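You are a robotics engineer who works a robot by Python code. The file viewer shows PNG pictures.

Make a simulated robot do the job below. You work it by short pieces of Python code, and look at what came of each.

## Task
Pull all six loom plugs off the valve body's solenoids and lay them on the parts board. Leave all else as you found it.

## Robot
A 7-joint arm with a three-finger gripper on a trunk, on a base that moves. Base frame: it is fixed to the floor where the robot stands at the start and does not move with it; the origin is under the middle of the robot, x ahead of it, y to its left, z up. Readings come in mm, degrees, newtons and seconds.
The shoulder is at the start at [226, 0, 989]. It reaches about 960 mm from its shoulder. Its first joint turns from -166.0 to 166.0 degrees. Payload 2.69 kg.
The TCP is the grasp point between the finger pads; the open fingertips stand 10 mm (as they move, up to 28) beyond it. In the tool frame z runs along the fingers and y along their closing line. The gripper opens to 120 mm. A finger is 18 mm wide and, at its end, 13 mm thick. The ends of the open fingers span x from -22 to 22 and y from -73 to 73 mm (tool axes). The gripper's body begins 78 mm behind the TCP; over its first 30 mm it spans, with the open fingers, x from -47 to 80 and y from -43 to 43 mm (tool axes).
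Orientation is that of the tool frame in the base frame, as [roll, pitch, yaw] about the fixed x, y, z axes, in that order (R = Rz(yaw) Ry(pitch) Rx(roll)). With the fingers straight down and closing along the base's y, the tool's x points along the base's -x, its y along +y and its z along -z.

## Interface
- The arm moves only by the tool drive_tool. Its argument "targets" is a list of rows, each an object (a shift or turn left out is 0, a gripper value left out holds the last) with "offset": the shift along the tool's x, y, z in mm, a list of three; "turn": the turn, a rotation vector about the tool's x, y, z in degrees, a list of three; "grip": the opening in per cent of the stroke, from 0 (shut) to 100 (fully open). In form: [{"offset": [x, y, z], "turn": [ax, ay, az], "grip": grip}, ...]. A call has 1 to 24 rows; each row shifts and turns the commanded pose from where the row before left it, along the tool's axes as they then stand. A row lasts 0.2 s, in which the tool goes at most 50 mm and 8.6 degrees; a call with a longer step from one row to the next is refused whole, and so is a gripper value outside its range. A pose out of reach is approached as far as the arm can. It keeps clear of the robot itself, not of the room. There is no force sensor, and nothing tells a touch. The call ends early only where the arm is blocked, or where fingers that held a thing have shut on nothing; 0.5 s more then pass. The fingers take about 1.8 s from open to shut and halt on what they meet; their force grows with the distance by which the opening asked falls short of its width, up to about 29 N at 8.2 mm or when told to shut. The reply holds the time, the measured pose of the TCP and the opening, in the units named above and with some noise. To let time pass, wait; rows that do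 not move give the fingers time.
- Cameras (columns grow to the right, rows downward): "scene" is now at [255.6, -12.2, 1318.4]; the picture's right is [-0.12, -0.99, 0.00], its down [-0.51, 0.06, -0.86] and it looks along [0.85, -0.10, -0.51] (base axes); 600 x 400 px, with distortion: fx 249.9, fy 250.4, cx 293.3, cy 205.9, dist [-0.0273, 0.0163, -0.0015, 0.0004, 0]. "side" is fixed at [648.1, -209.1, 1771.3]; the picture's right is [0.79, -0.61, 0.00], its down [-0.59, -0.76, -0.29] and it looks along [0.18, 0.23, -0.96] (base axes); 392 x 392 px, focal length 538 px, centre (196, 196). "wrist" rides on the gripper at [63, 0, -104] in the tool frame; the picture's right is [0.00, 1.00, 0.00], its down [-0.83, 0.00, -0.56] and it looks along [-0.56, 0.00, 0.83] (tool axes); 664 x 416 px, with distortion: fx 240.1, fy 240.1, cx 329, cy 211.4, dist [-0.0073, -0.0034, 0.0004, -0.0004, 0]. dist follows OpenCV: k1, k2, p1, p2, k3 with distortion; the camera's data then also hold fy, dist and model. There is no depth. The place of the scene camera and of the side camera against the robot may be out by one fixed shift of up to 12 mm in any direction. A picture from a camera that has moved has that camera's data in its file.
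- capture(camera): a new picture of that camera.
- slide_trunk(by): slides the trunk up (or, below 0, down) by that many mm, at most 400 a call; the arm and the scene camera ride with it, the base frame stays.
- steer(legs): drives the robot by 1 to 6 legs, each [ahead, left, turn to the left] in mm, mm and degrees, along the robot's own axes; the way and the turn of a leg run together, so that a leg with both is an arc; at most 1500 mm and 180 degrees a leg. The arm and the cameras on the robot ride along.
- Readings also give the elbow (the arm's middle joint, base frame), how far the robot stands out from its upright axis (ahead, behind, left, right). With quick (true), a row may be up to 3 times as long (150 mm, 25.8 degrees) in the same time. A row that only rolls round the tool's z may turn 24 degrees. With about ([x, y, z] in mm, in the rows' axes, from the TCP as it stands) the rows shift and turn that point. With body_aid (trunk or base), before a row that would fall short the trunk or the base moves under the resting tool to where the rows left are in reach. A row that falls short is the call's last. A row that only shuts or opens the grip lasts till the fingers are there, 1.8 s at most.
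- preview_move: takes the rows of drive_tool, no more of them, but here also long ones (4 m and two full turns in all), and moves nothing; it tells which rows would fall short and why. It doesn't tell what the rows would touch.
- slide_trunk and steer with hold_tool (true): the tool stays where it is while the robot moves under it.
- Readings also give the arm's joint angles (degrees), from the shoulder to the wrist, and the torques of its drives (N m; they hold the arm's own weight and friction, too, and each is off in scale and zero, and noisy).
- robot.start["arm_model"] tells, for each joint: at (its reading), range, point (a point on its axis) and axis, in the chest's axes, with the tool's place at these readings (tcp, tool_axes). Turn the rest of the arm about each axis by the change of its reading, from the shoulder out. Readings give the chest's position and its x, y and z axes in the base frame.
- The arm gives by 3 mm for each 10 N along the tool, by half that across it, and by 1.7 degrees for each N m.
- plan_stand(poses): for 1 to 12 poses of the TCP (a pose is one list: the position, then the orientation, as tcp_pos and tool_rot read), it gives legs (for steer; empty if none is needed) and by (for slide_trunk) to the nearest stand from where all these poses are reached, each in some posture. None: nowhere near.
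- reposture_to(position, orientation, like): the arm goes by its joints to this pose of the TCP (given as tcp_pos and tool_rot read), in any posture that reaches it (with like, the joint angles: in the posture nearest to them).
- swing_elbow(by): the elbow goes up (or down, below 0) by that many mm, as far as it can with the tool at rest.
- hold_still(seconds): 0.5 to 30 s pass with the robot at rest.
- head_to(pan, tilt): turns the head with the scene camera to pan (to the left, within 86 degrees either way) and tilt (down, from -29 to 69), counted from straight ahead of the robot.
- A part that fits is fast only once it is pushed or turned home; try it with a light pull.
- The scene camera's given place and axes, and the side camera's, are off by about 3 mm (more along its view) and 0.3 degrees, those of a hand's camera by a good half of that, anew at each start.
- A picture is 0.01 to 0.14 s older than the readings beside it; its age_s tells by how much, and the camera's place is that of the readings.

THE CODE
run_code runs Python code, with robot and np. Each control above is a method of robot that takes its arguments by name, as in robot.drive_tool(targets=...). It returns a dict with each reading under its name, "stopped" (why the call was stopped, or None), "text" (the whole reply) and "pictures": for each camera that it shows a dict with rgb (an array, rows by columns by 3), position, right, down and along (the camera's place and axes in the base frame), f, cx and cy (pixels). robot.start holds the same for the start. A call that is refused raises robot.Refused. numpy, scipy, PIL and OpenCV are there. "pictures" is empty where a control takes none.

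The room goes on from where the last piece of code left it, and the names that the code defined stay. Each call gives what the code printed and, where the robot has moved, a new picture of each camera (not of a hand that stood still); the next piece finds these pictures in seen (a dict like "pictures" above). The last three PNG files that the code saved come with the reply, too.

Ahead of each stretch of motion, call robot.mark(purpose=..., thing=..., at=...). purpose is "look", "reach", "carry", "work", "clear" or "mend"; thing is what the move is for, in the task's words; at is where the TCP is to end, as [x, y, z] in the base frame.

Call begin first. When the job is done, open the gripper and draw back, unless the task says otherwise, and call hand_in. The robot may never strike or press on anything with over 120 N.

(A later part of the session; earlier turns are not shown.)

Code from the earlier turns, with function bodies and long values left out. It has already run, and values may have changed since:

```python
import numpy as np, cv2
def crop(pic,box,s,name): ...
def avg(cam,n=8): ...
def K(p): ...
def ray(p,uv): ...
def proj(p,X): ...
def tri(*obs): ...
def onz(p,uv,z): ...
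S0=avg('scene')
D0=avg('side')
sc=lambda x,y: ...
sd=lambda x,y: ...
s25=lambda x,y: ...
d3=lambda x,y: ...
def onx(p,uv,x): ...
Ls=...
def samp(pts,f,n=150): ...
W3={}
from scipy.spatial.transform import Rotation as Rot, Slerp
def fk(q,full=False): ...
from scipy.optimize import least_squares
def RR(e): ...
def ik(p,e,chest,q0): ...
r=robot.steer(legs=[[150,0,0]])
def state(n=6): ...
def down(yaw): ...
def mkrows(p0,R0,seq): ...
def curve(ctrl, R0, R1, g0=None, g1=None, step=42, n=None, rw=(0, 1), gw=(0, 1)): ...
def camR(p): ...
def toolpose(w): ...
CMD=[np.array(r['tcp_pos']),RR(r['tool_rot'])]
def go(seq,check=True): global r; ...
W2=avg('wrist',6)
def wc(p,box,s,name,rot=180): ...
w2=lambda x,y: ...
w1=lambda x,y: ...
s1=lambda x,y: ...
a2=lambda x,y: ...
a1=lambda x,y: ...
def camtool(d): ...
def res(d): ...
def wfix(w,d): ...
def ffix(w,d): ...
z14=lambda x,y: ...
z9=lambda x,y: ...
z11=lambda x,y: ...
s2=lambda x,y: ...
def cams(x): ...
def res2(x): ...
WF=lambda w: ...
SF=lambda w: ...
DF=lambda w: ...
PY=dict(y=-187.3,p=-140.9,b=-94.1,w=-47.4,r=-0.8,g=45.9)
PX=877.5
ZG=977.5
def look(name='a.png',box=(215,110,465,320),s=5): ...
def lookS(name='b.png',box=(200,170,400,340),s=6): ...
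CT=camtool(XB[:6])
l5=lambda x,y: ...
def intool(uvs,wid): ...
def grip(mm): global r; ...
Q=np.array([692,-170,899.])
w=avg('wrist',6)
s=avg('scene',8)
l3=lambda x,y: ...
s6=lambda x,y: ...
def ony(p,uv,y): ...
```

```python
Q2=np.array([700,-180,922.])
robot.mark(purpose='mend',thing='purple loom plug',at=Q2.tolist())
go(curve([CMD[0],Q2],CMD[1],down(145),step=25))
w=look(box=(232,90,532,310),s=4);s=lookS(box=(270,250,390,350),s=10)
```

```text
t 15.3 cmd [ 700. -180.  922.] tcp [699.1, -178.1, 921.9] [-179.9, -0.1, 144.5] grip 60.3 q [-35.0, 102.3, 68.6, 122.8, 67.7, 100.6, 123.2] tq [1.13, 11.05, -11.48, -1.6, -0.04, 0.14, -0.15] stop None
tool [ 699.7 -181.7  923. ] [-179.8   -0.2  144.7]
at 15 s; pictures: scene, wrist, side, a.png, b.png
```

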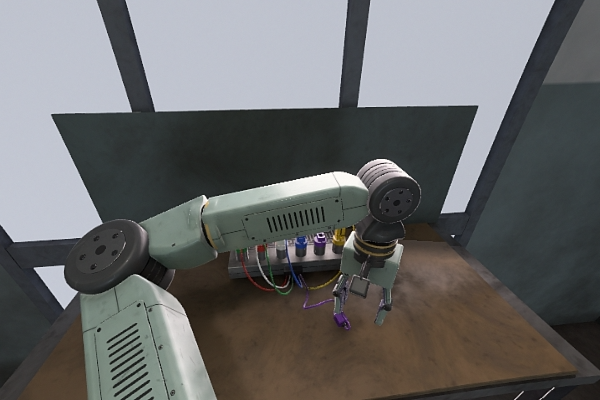

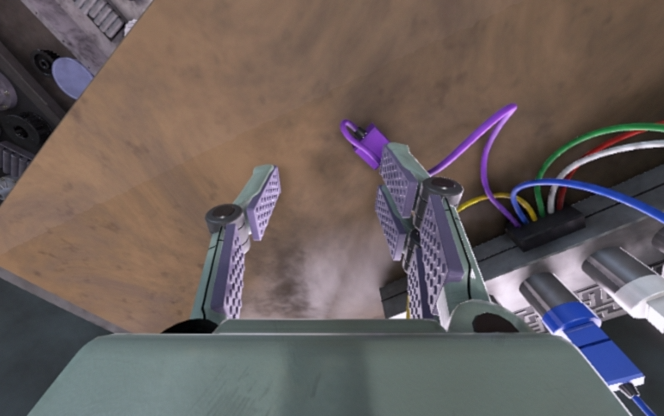

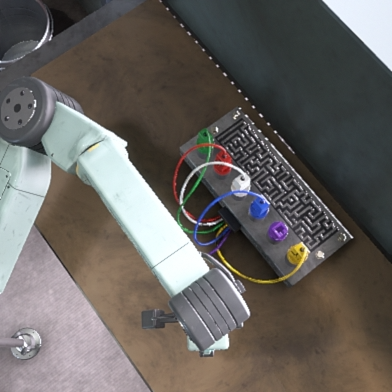

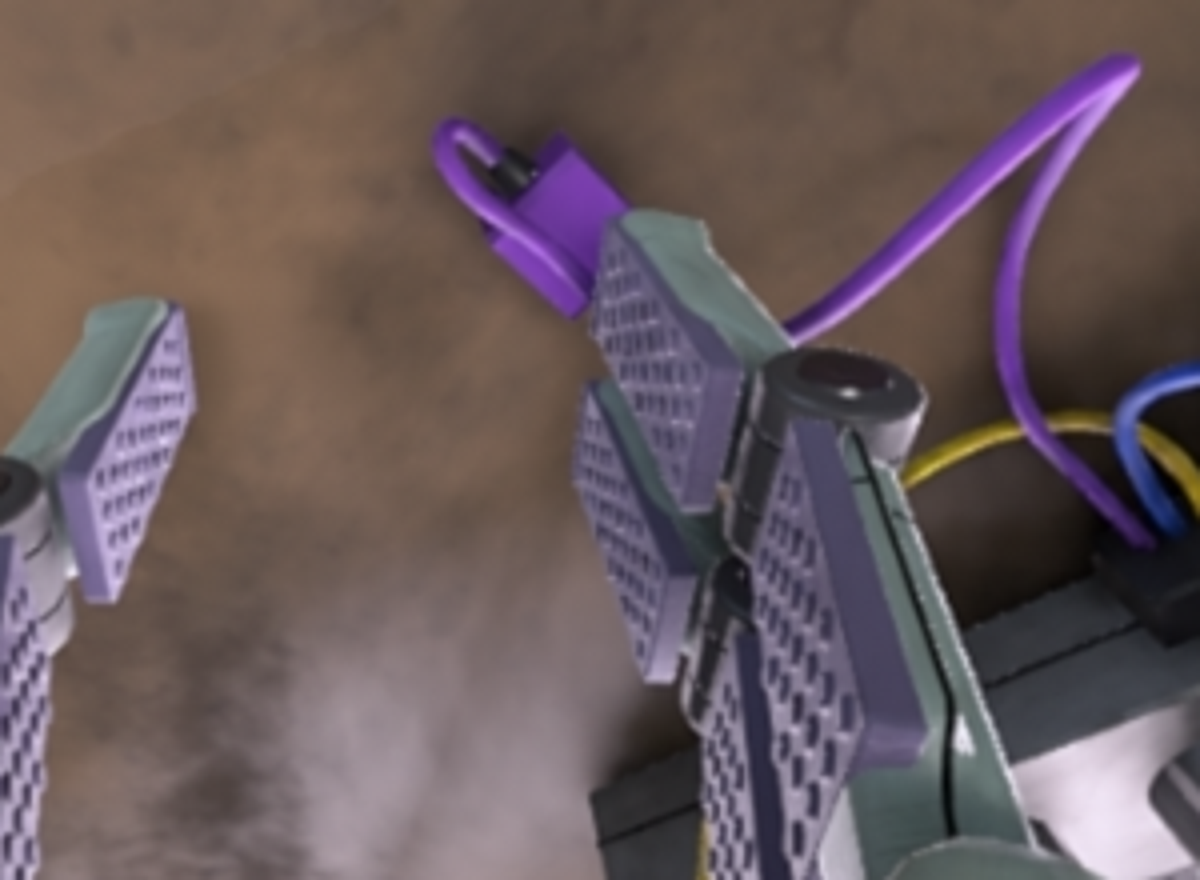

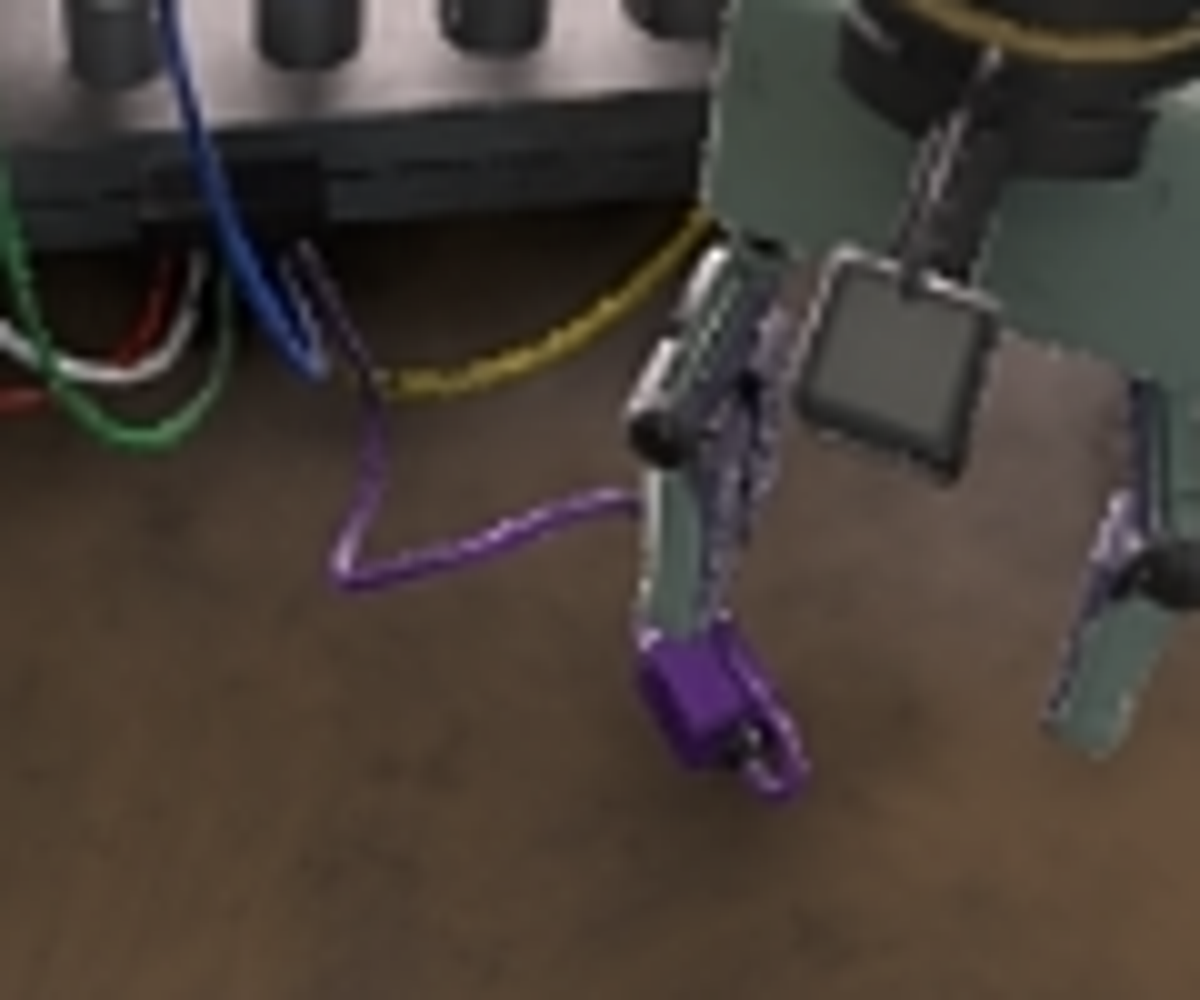

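```python
l4=lambda x,y:(232+x/4-.5,90+y/4-.5);s10=lambda x,y:(270+x/10-.5,250+y/10-.5)
print(tri((WF(w),l4(512,172)),(SF(s),s10(745,748))),tri((WF(w),l4(455,125)),(SF(s),s10(785,795))),tri((WF(w),l4(800,330)),(SF(s),s10(560,508))))
# refit leads as splines to 3 views
LW={'y':[(265,163),(258,172),(245,168),(231,148),(226,122),(235,90),(258,64),(295,45),(335,39),(368,45),(383,62),(387,85)],
'b':[(400,167),(420,158),(443,130),(455,95),(454,55),(443,20),(420,3),(398,10),(383,35),(379,60),(380,85)],
'w':[(433,163),(442,172),(465,174),(497,160),(520,133),(528,100),(518,65),(495,40),(462,31),(425,42),(405,65),(397,85)],
'r':[(489,163),(500,172),(520,175),(548,160),(562,132),(558,98),(535,66),(500,45),(462,37),(428,46),(410,65),(403,85)],
'g':[(545,163),(560,172),(545,160),(525,137),(511,100),(502,55),(490,20),(468,3),(440,7),(410,32),(396,62),(392,85)]}
from scipy.interpolate import BSpline
from scipy.spatial import cKDTree
nC=10;tk=np.r_[[0]*3,np.linspace(0,1,nC-2),[1]*3];Bm=BSpline.design_matrix(np.linspace(0,1,80),tk,3).toarray()
LD={}
for k in 'ybwrg':
    X=W3[k]+[9,-6,-11];sl=np.r_[0,np.cumsum(np.linalg.norm(np.diff(X,axis=0),axis=1))]
    X=np.array([np.interp(np.linspace(0,sl[-1],80),sl,X[:,i]) for i in range(3)]).T
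    c=np.linalg.lstsq(Bm,X,rcond=None)[0]
    V=[(SF(S0),cKDTree(samp(Ls[k][0],sc,3000))),(DF(D0),cKDTree(samp(Ls[k][1],sd,3000))),(WF(W2),cKDTree(samp(LW[k],lambda x,y:(x,y),3000)))]
    def f(c):
        Y=Bm@c.reshape(-1,3);o=[]
        for j,(cm,t) in enumerate(V):
            uv=proj(cm,Y);i=np.clip(t.query(uv)[1],1,2998);d=t.data[i+1]-t.data[i-1];d/=np.linalg.norm(d,axis=1)[:,None];e=uv-t.data[i]
            e=e[:,0]*d[:,1]-e[:,1]*d[:,0]
            if j==2:
                e*=.5
                if k=='b': e[:14]=0
            o+=list(e)
        ds=np.linalg.norm(np.diff(Y,axis=0),axis=1)
        return np.r_[o,3*(Y[0]-[PX,PY[k],974]),Y[-1]-X[-1],1.0*np.diff(Y,2,axis=0).ravel(),(ds-3.75)*1.]
    Y=Bm@least_squares(f,c.ravel(),max_nfev=30).x.reshape(-1,3);LD[k]=Y
    print(k,np.linalg.norm(np.diff(Y,axis=0),axis=1).sum().round(),(Y[:44:3]-[PX,PY[k],0]).round().astype(int).tolist())
```

```text
(array([ 694.2, -153.2,  871. ]), [0.2, 0.2]) (array([ 681.8, -156.6,  874.5]), [0.0, 0.0]) (array([ 739.6, -126.9,  886.2]), [1.4, 1.4])
y 298.0 [[0, 0, 974], [0, -2, 988], [-4, -6, 996], [-10, -11, 1000], [-18, -15, 999], [-26, -18, 993], [-34, -20, 985], [-41, -21, 975], [-48, -20, 965], [-54, -17, 956], [-60, -14, 946], [-65, -9, 937], [-70, -4, 928], [-74, 2, 919], [-77, 9, 910]]
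b 287.0 [[0, 0, 974], [0, 0, 985], [-2, 2, 995], [-6, 7, 1004], [-12, 13, 1010], [-19, 19, 1013], [-28, 25, 1012], [-36, 31, 1010], [-45, 35, 1005], [-54, 38, 999], [-62, 40, 992], [-70, 41, 984], [-78, 41, 976], [-85, 40, 968], [-92, 39, 960]]
w 286.0 [[0, 0, 974], [1, 0, 985], [0, 2, 996], [-4, 7, 1004], [-8, 14, 1009], [-14, 22, 1010], [-20, 31, 1007], [-27, 38, 1003], [-34, 44, 997], [-41, 49, 990], [-48, 52, 983], [-56, 53, 975], [-62, 54, 966], [-69, 54, 957], [-75, 53, 948]]
r 288.0 [[0, 0, 974], [1, 0, 985], [0, 3, 995], [-4, 9, 1002], [-9, 15, 1004], [-15, 22, 1002], [-22, 29, 997], [-30, 34, 989], [-37, 38, 981], [-44, 39, 972], [-51, 40, 964], [-57, 40, 955], [-62, 39, 945], [-67, 38, 935], [-72, 35, 925]]
g 298.0 [[0, 0, 974], [0, 0, 986], [-2, -5, 995], [-6, -13, 1000], [-11, -22, 1002], [-17, -31, 1000], [-24, -38, 996], [-32, -45, 991], [-42, -50, 985], [-51, -54, 980], [-61, -57, 974], [-71, -59, 968], [-80, -60, 961], [-88, -61, 954], [-95, -62, 945]]
at 15 s; pictures: none, as the robot has not moved
```

```python
def path(ctrl,R0,R1,g0,g1,vmax=40,vend=14,slow=70,rw=(0.1,0.75),gw=(0.2,0.7),vstart=14):
    c=np.array(ctrl,float);k=min(2,len(c)-1)
    t=np.r_[[0]*k,np.linspace(0,1,len(c)-k+1),[1]*k]
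    X=BSpline(t,c,k)(np.linspace(0,1,800));s=np.r_[0,np.cumsum(np.linalg.norm(np.diff(X,axis=0),axis=1))];L=s[-1]
    rv=(R0.inv()*R1).as_rotvec(degrees=True);A=np.linalg.norm(rv)
    v=np.minimum(np.minimum(vmax,vstart+0.45*s),np.minimum(vend+np.maximum(0,L-s-slow)*0.3,5+(L-s)*0.6))
    fr=np.clip((s/L-rw[0])/(rw[1]-rw[0]),0,1)
    dt=np.maximum(np.diff(s)/v[1:],np.diff(fr)*A/8.4);tt=np.r_[0,np.cumsum(dt)];n=int(np.ceil(tt[-1]))
    out=[]
    for a in np.interp(np.linspace(0,tt[-1],n+1)[1:],tt,s):
        out.append((np.array([np.interp(a,s,X[:,i]) for i in range(3)]),R0*Rot.from_rotvec(rv*np.interp(a,s,fr),degrees=True),None if g1 is None else g0+(g1-g0)*np.clip((a/L-gw[0])/(gw[1]-gw[0]),0,1)))
    return out
def show(seq):
    for p,Rn,g in seq: print(p.round(),round(Rn.as_euler('xyz',degrees=True)[2]%360),None if g is None else round(g),end=' | ')
    print(len(seq))
T=np.array([PX,PY['y'],ZG])
seq=path([CMD[0],[703,-180,985],[790,-172,1052],T+[0,20,68],T+[0,20,14],T],CMD[1],down(270),60,33,rw=(0.06,0.8),vend=17,slow=60)
show(seq)
robot.mark(purpose='reach',thing='yellow loom plug',at=T.tolist())
go(seq)
w=look();s=lookS(box=(200,190,420,360))
```

```text
[ 702. -180.  939.] 145 60 | [ 705. -180.  955.] 153 60 | [ 709. -179.  969.] 161 60 | [ 716. -179.  983.] 169 60 | [ 724. -178.  995.] 177 57 | [ 734. -177. 1007.] 185 55 | [ 745. -176. 1017.] 194 52 | [ 757. -175. 1026.] 202 49 | [ 770. -174. 1034.] 210 47 | [ 784. -173. 1040.] 218 44 | [ 798. -172. 1045.] 226 42 | [ 813. -171. 1048.] 235 39 | [ 828. -170. 1049.] 243 36 | [ 843. -169. 1048.] 251 34 | [ 857. -168. 1044.] 259 33 | [ 870. -168. 1036.] 267 33 | [ 877. -167. 1022.] 270 33 | [ 878. -169. 1006.] 270 33 | [ 878. -175.  991.] 270 33 | [ 878. -182.  982.] 270 33 | [ 878. -187.  978.] 270 33 | 21
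t 20.0 cmd [ 877.5 -187.3  977.5] tcp [877.8, -185.7, 977.6] [-180.0, 0.0, -90.1] grip 33.8 q [-26.0, 115.3, 83.4, 84.7, 65.2, 98.3, 28.1] tq [0.22, 13.73, -12.3, -1.57, -0.03, -0.05, -0.12] stop None
tool [ 878.4 -184.2  975.9] [-179.8   -0.2  -90. ]
at 20 s; pictures: scene, wrist, side, a.png, b.png
```

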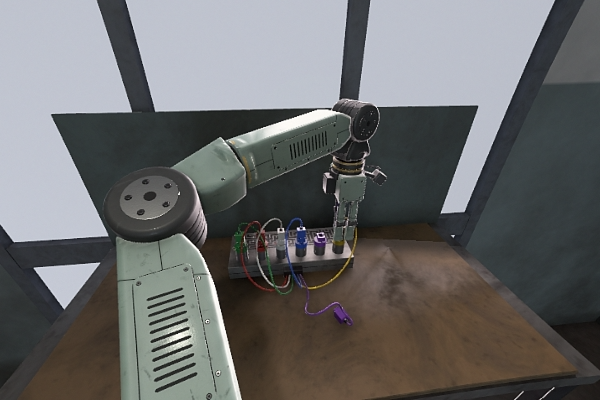

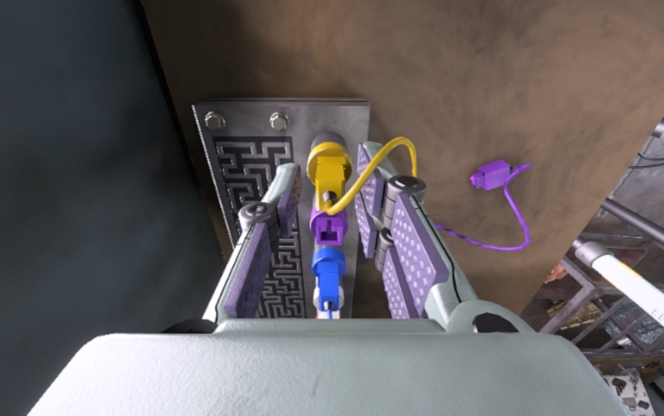

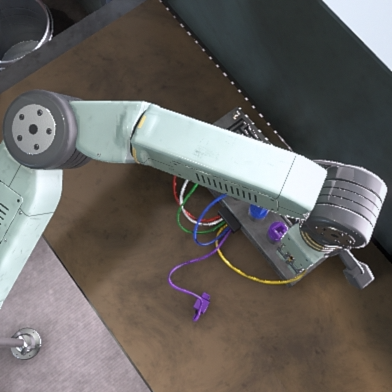

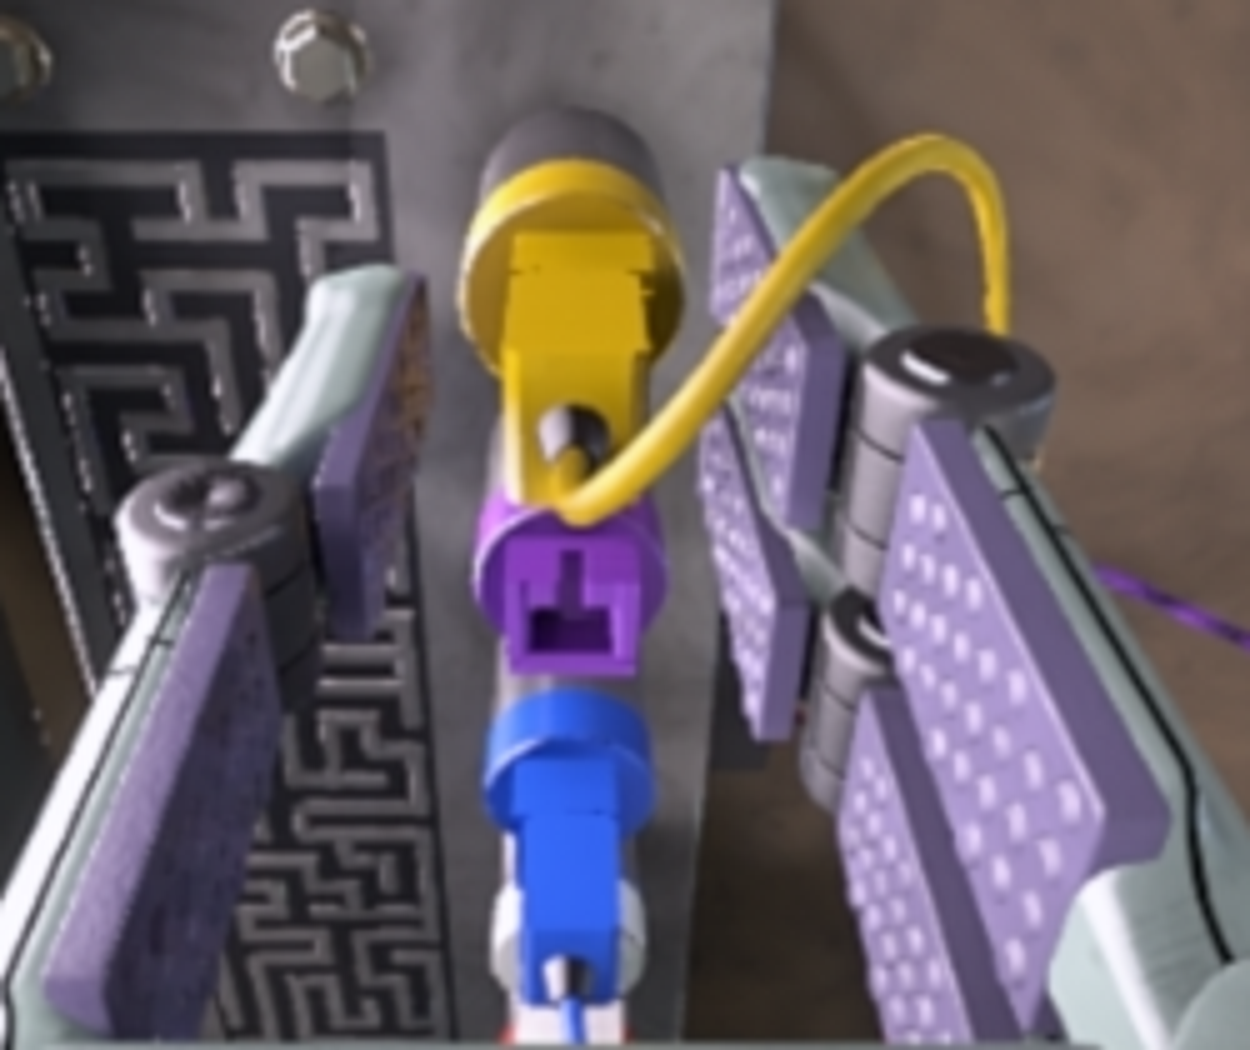

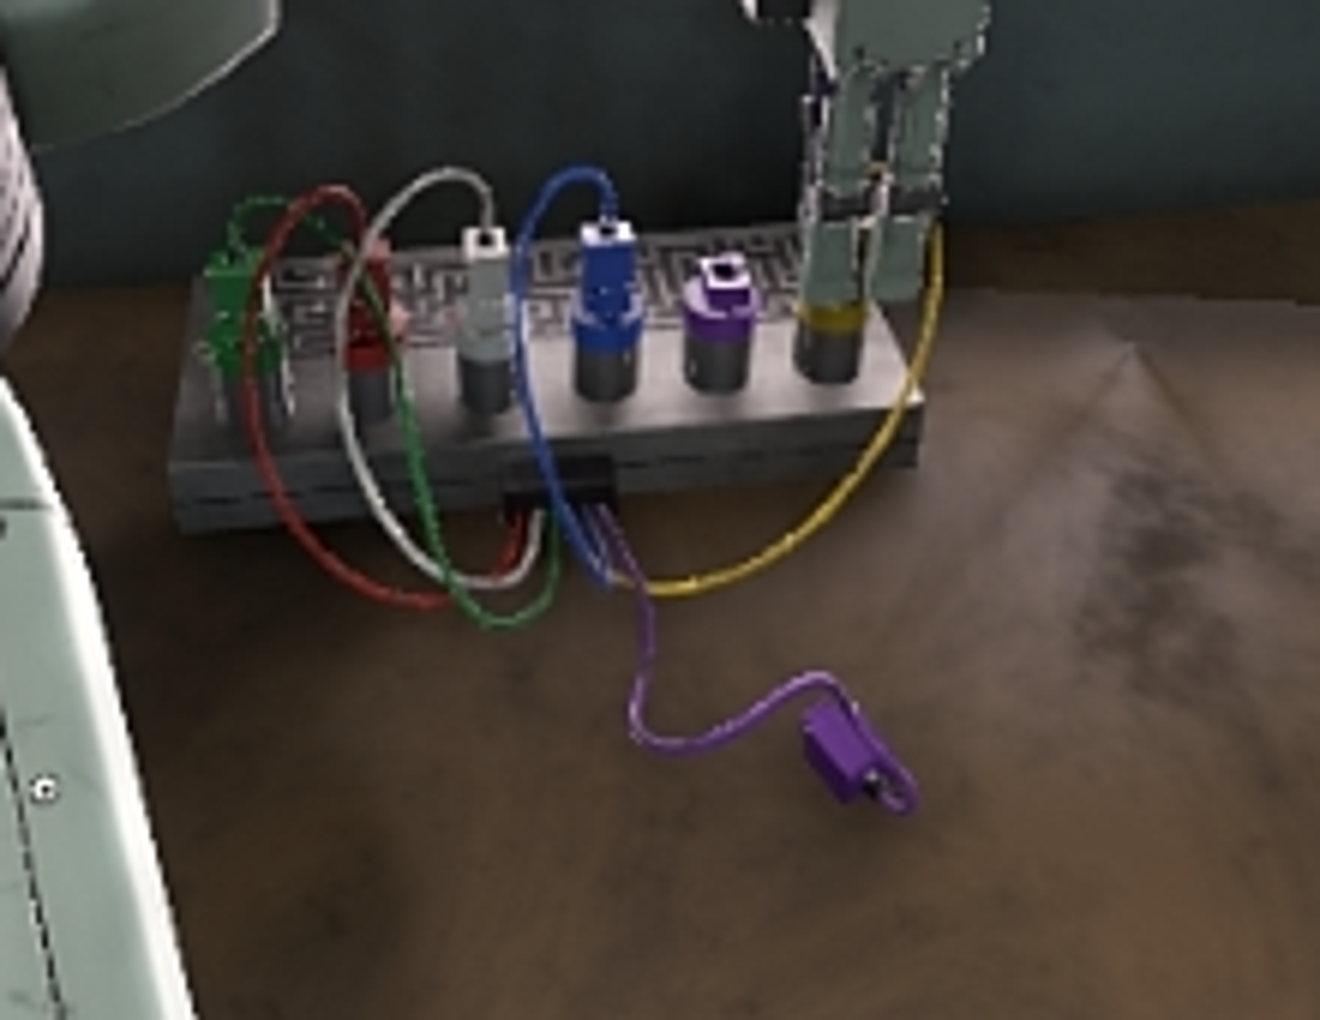

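```python
def pull(name):
    T=CMD[0].copy()
    robot.mark(purpose='work',thing=name+' loom plug',at=(T+[0,0,28]).tolist())
    grip(0)
    assert 12<r['grip_width']<17
    go([(T+[0,0,h],CMD[1],None) for h in (3,7,13,20,28)])
pull('yellow')
w=look()
```

```text
grip 15.3 [877.5, -185.7, 977.5] [0.52, 14.08, -12.05, -1.93, 0.17, -0.05, -0.1] None
t 22.4 cmd [ 877.5 -187.3 1005.5] tcp [876.2, -186.0, 1005.3] [-180.0, 0.0, -90.1] grip 15.3 q [-25.3, 117.2, 81.9, 81.8, 63.8, 100.9, 29.1] tq [0.91, 14.06, -11.44, -1.85, -0.03, 0.07, -0.11] stop None
tool [ 877.4 -184.2 1006. ] [-179.9   -0.   -90. ]
at 22 s; pictures: scene, wrist, side, a.png
```

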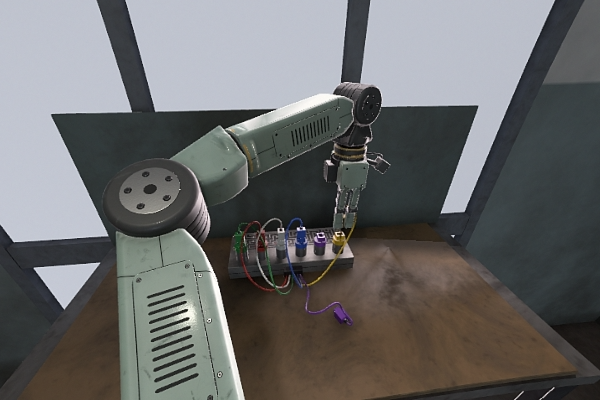

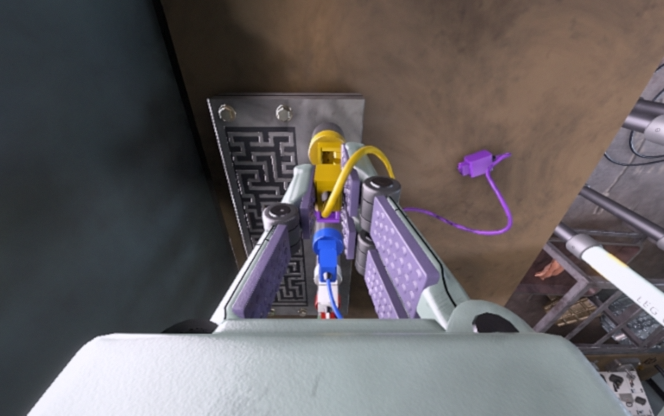

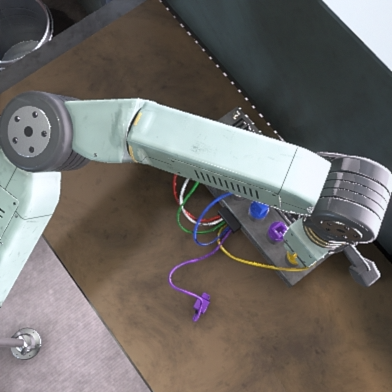

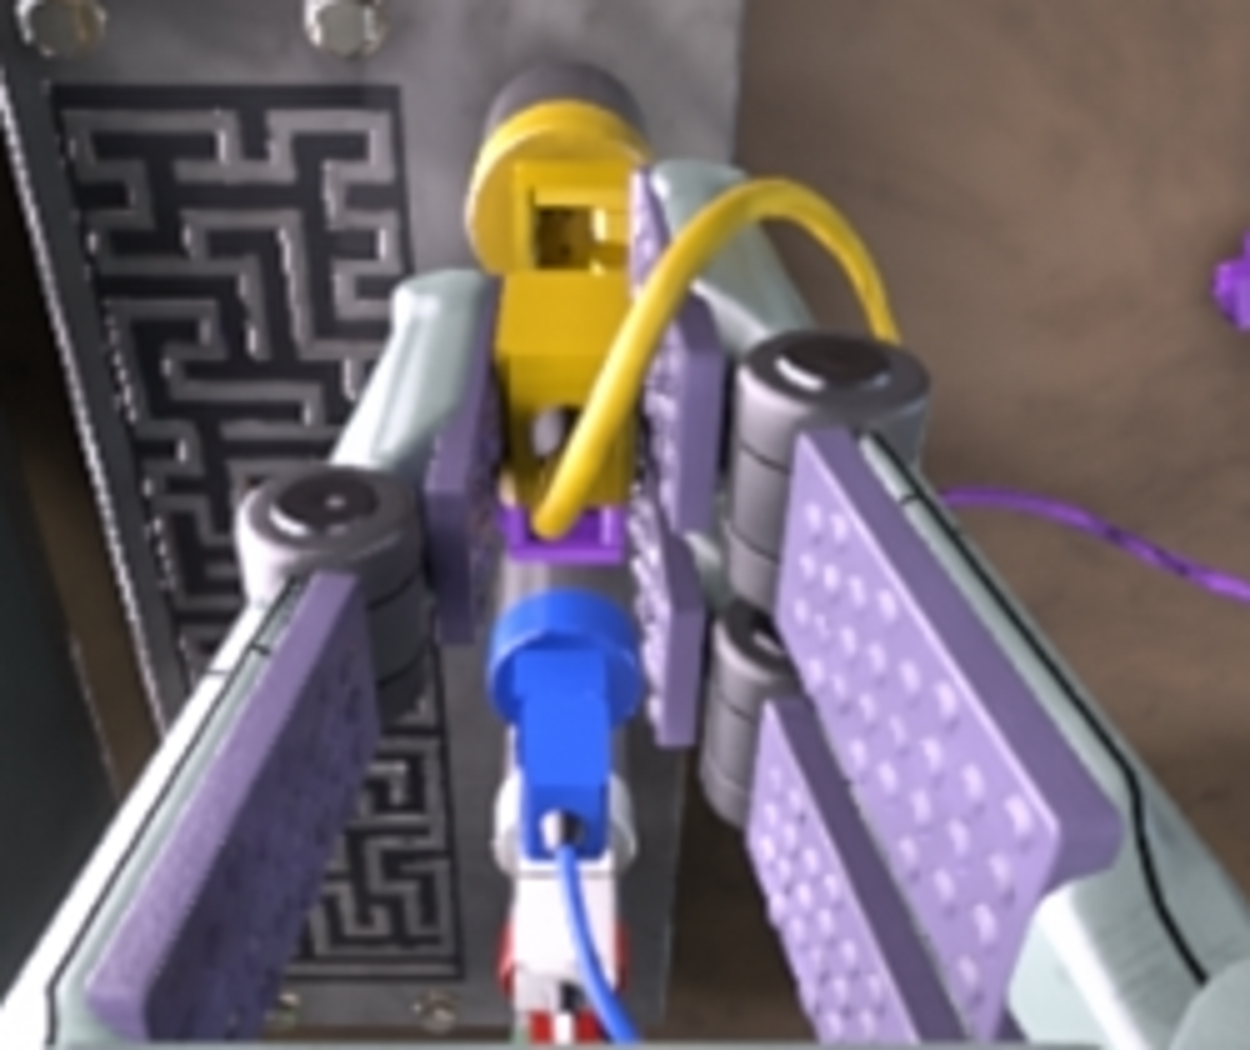

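```python
Q=np.array([765,-243,899.5])
robot.mark(purpose='carry',thing='yellow loom plug',at=Q.tolist())
seq=path([CMD[0],[815,-212,1008],[Q[0],Q[1],960],Q],CMD[1],down(235),None,None,vmax=34,slow=25);show(seq)
go(seq)
w=look('c.png',box=(182,80,532,310),s=3)
robot.mark(purpose='clear',thing='yellow loom plug',at=Q.tolist())
grip(55)
w=look(box=(182,80,532,310),s=3);s=lookS(box=(270,240,420,350),s=8)
```

```text
[ 862. -193. 1006.] 270 None | [ 840. -203. 1004.] 264 None | [ 815. -214.  999.] 256 None | [ 793. -226.  986.] 248 None | [ 777. -236.  966.] 241 None | [ 770. -240.  946.] 235 None | [ 767. -242.  929.] 235 None | [ 766. -243.  916.] 235 None | [ 765. -243.  906.] 235 None | [ 765. -243.  900.] 235 None | 10
t 24.8 cmd [ 765.  -243.   899.5] tcp [764.6, -242.7, 900.0] [-179.8, 0.0, -124.9] grip 15.3 q [-24.8, 106.1, 79.4, 108.2, 71.5, 94.5, 39.3] tq [0.75, 12.28, -12.95, -1.11, 0.01, 0.01, -0.06] stop None
tool [ 766.  -241.1  899.7] [-179.6    0.  -124.9]
grip 54.2 [764.6, -242.7, 900.0] [0.89, 12.24, -12.59, -1.37, 0.03, 0.08, -0.09] None
tool [ 766.1 -241.1  899.8] [-179.6    0.  -124.9]
at 26 s; pictures: scene, wrist, side, c.png, a.png, b.png
```

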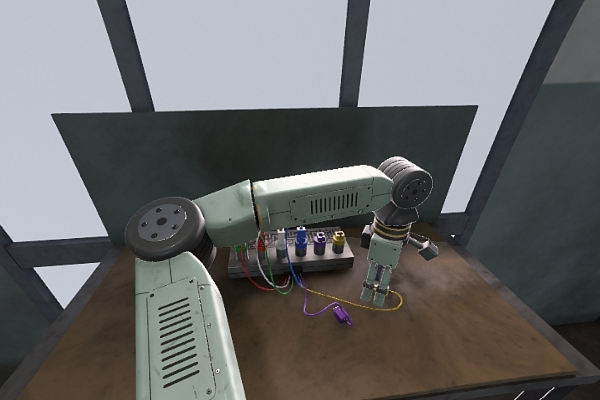

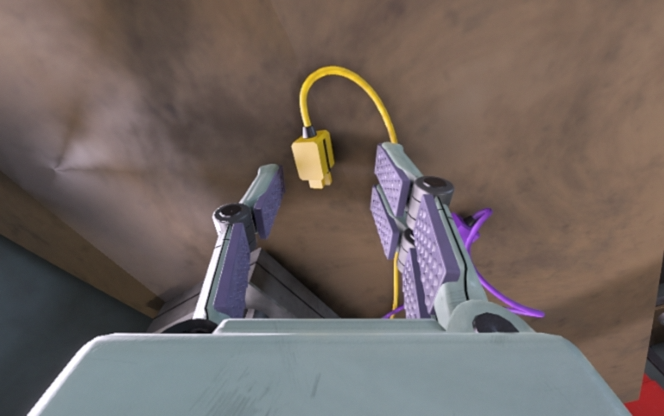

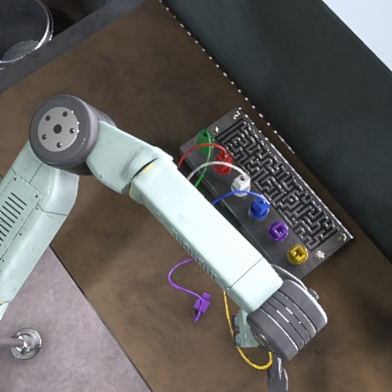

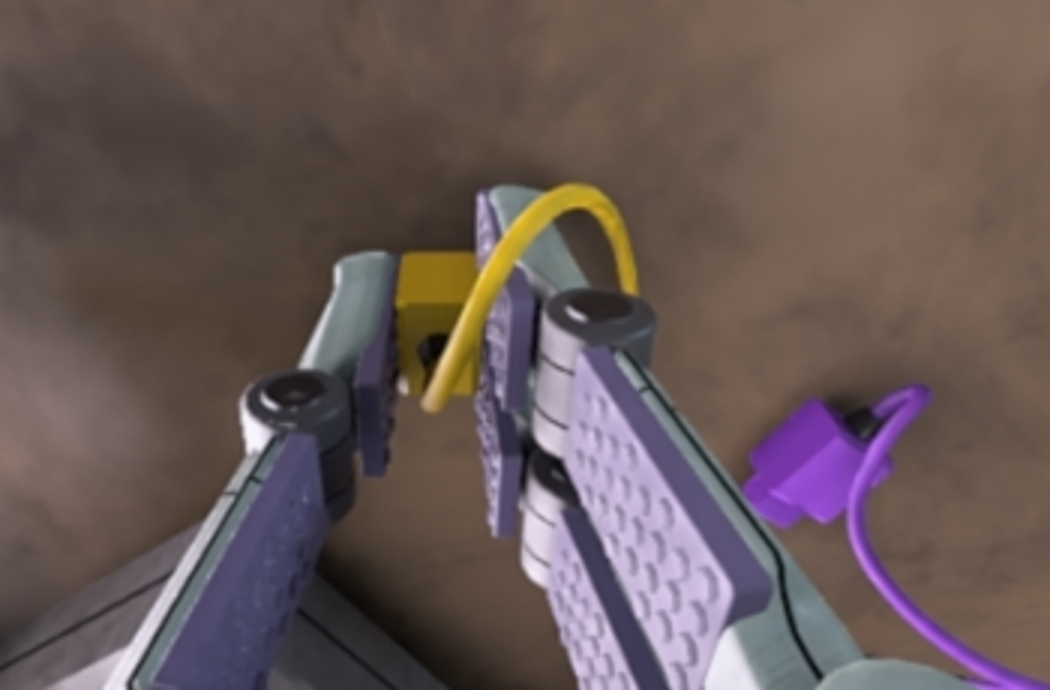

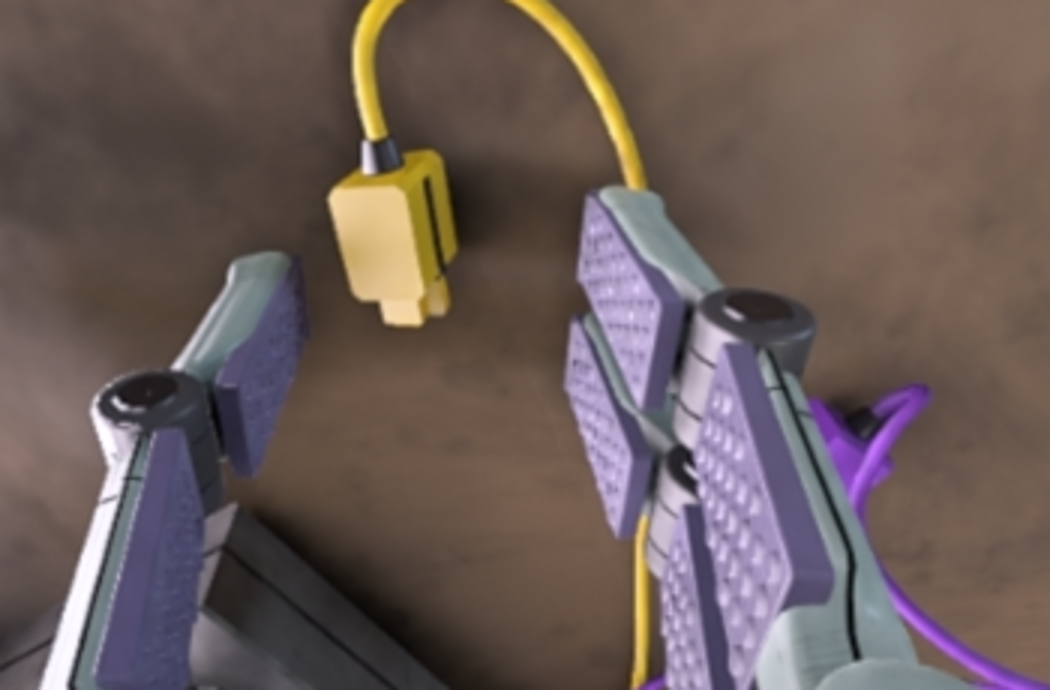

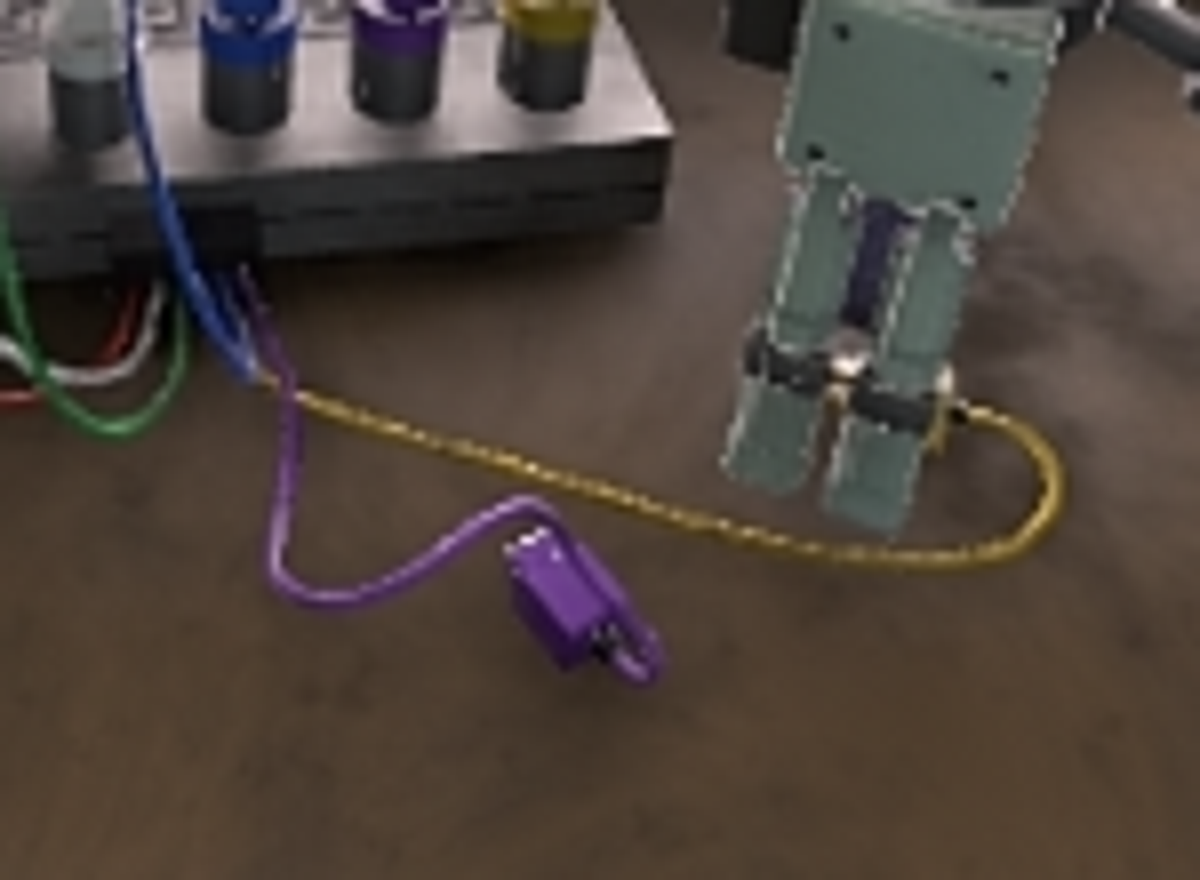

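```python
T=np.array([PX,PY['b'],ZG])
seq=path([CMD[0],CMD[0]+[0,0,70],[835,-195,1012],T+[0,-45,28],T+[0,-14,6],T],CMD[1],down(270),55,33,rw=(0.15,0.7),vend=17,slow=40)
show(seq)
robot.mark(purpose='reach',thing='blue loom plug',at=T.tolist())
go(seq)
w=look();s=lookS(box=(200,190,420,360))
```

```text
[ 766. -243.  916.] 235 55 | [ 769. -240.  940.] 235 55 | [ 780. -233.  970.] 243 52 | [ 801. -218.  991.] 251 46 | [ 825. -199. 1004.] 258 41 | [ 849. -176. 1009.] 266 36 | [ 865. -154. 1007.] 270 33 | [ 875. -136. 1001.] 270 33 | [ 878. -122.  994.] 270 33 | [ 878. -109.  985.] 270 33 | [ 878. -100.  980.] 270 33 | [878. -94. 978.] 270 33 | 12
t 28.7 cmd [877.5 -94.1 977.5] tcp [877.1, -92.1, 979.4] [179.9, -0.3, -90.2] grip 33.1 q [-38.8, 111.2, 76.9, 90.6, 68.0, 101.8, 33.6] tq [0.69, 13.49, -11.83, -1.09, 0.04, 0.03, -0.13] stop None
tool [877.1 -90.  978.7] [-179.9   -0.4  -90.1]
at 29 s; pictures: scene, wrist, side, a.png, b.png
```

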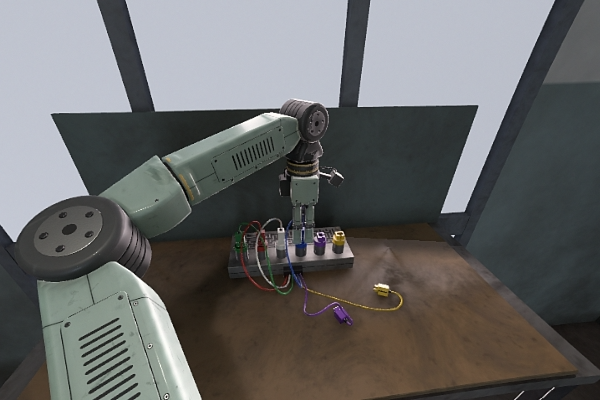

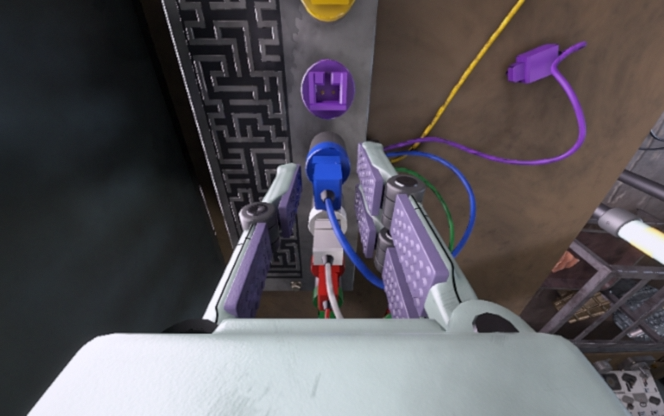

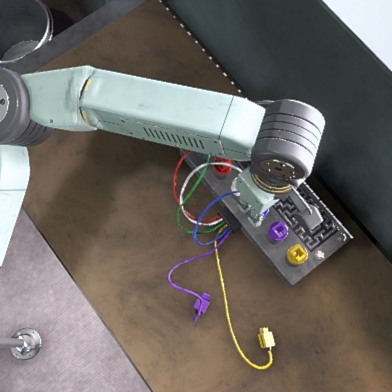

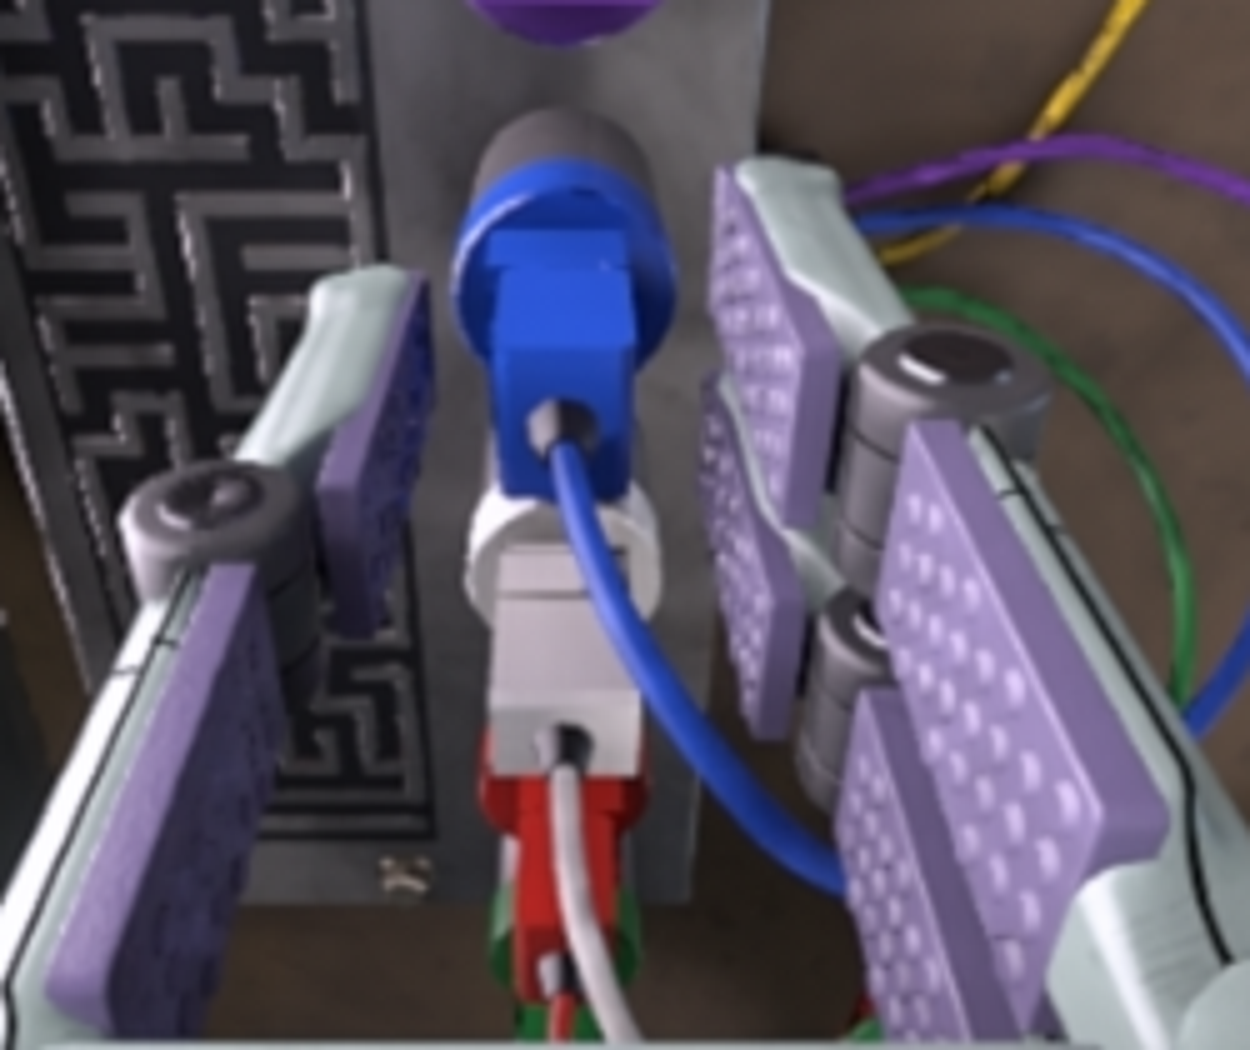

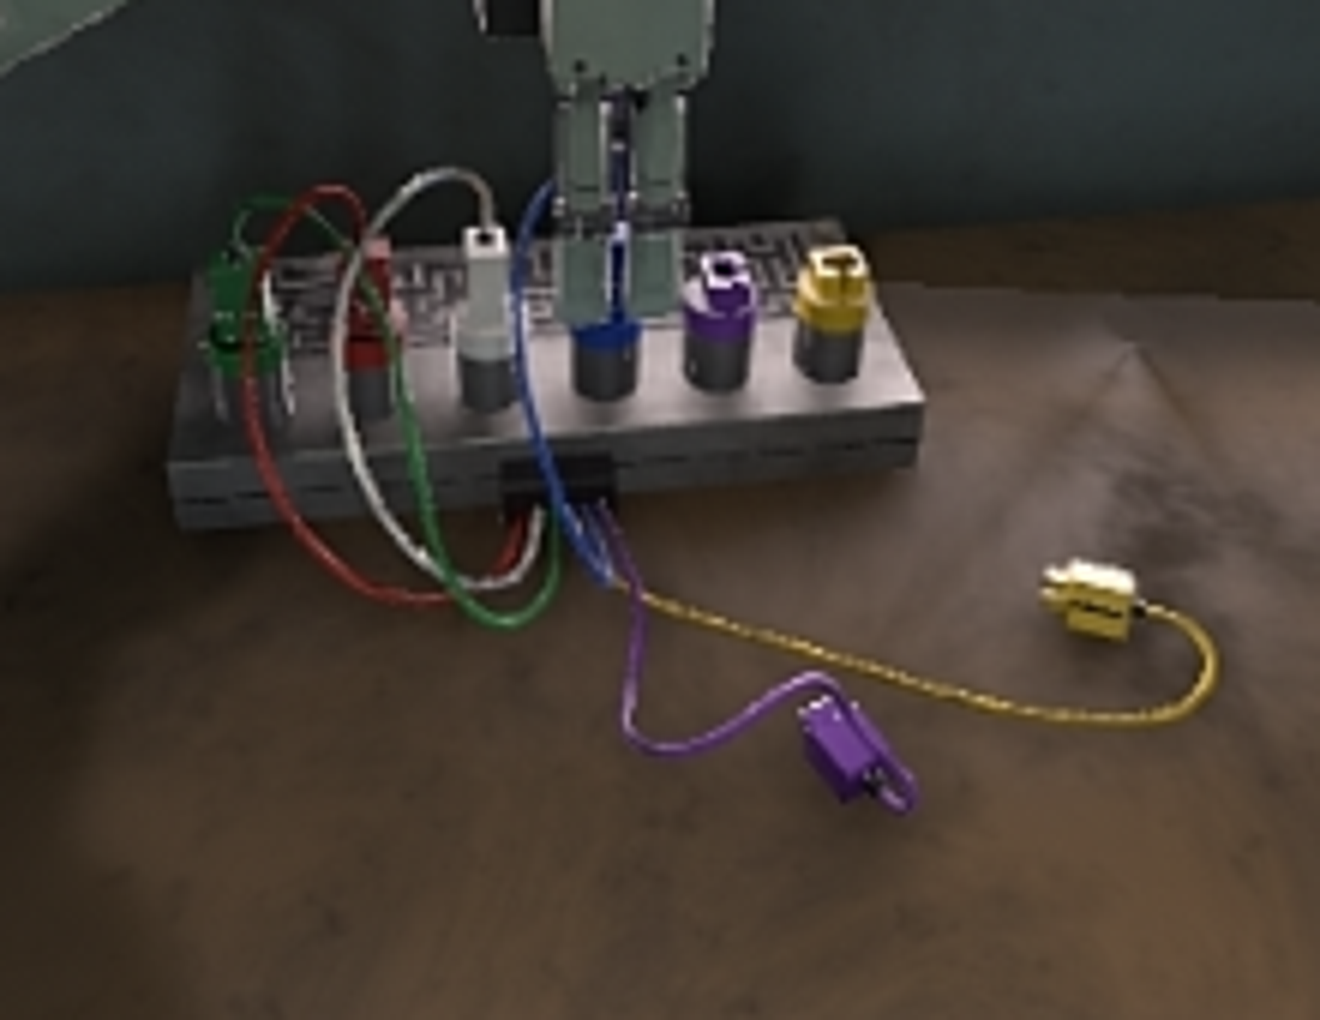

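```python
pull('blue')
w=look()
Q=np.array([648,-85,899.5])
seq=path([CMD[0],[800,-97,1018],[Q[0],Q[1],990],Q],CMD[1],down(205),None,None,vmax=36,slow=25);show(seq)
print(robot.preview_move(targets=mkrows(CMD[0],CMD[1],seq))['text'])
```

```text
grip 15.0 [877.5, -91.9, 979.2] [0.84, 13.53, -12.5, -0.91, -0.22, 0.24, -0.09] None
t 31.1 cmd [ 877.5  -94.1 1005.5] tcp [876.4, -91.6, 1005.8] [180.0, -0.1, -90.2] grip 15.0 q [-38.0, 113.3, 75.4, 87.8, 66.5, 104.3, 34.4] tq [0.81, 13.4, -11.88, -1.51, 0.02, 0.09, -0.08] stop None
tool [ 877.7  -91.  1006. ] [-1.799e+02 -1.000e-01 -9.010e+01]
[ 861.  -95. 1008.] 270 None | [ 838.  -95. 1010.] 267 None | [ 815.  -95. 1011.] 259 None | [ 791.  -95. 1011.] 251 None | [ 768.  -94. 1010.] 243 None | [ 745.  -92. 1007.] 235 None | [ 722.  -91. 1004.] 227 None | [699. -89. 997.] 219 None | [679. -87. 984.] 211 None | [664. -86. 966.] 205 None | [655. -86. 946.] 205 None | [650. -85. 930.] 205 None | [649. -85. 916.] 205 None | [648. -85. 906.] 205 None | [648. -85. 900.] 205 None | 15
every row is in reach
at 31 s; pictures: scene, wrist, side, a.png
```

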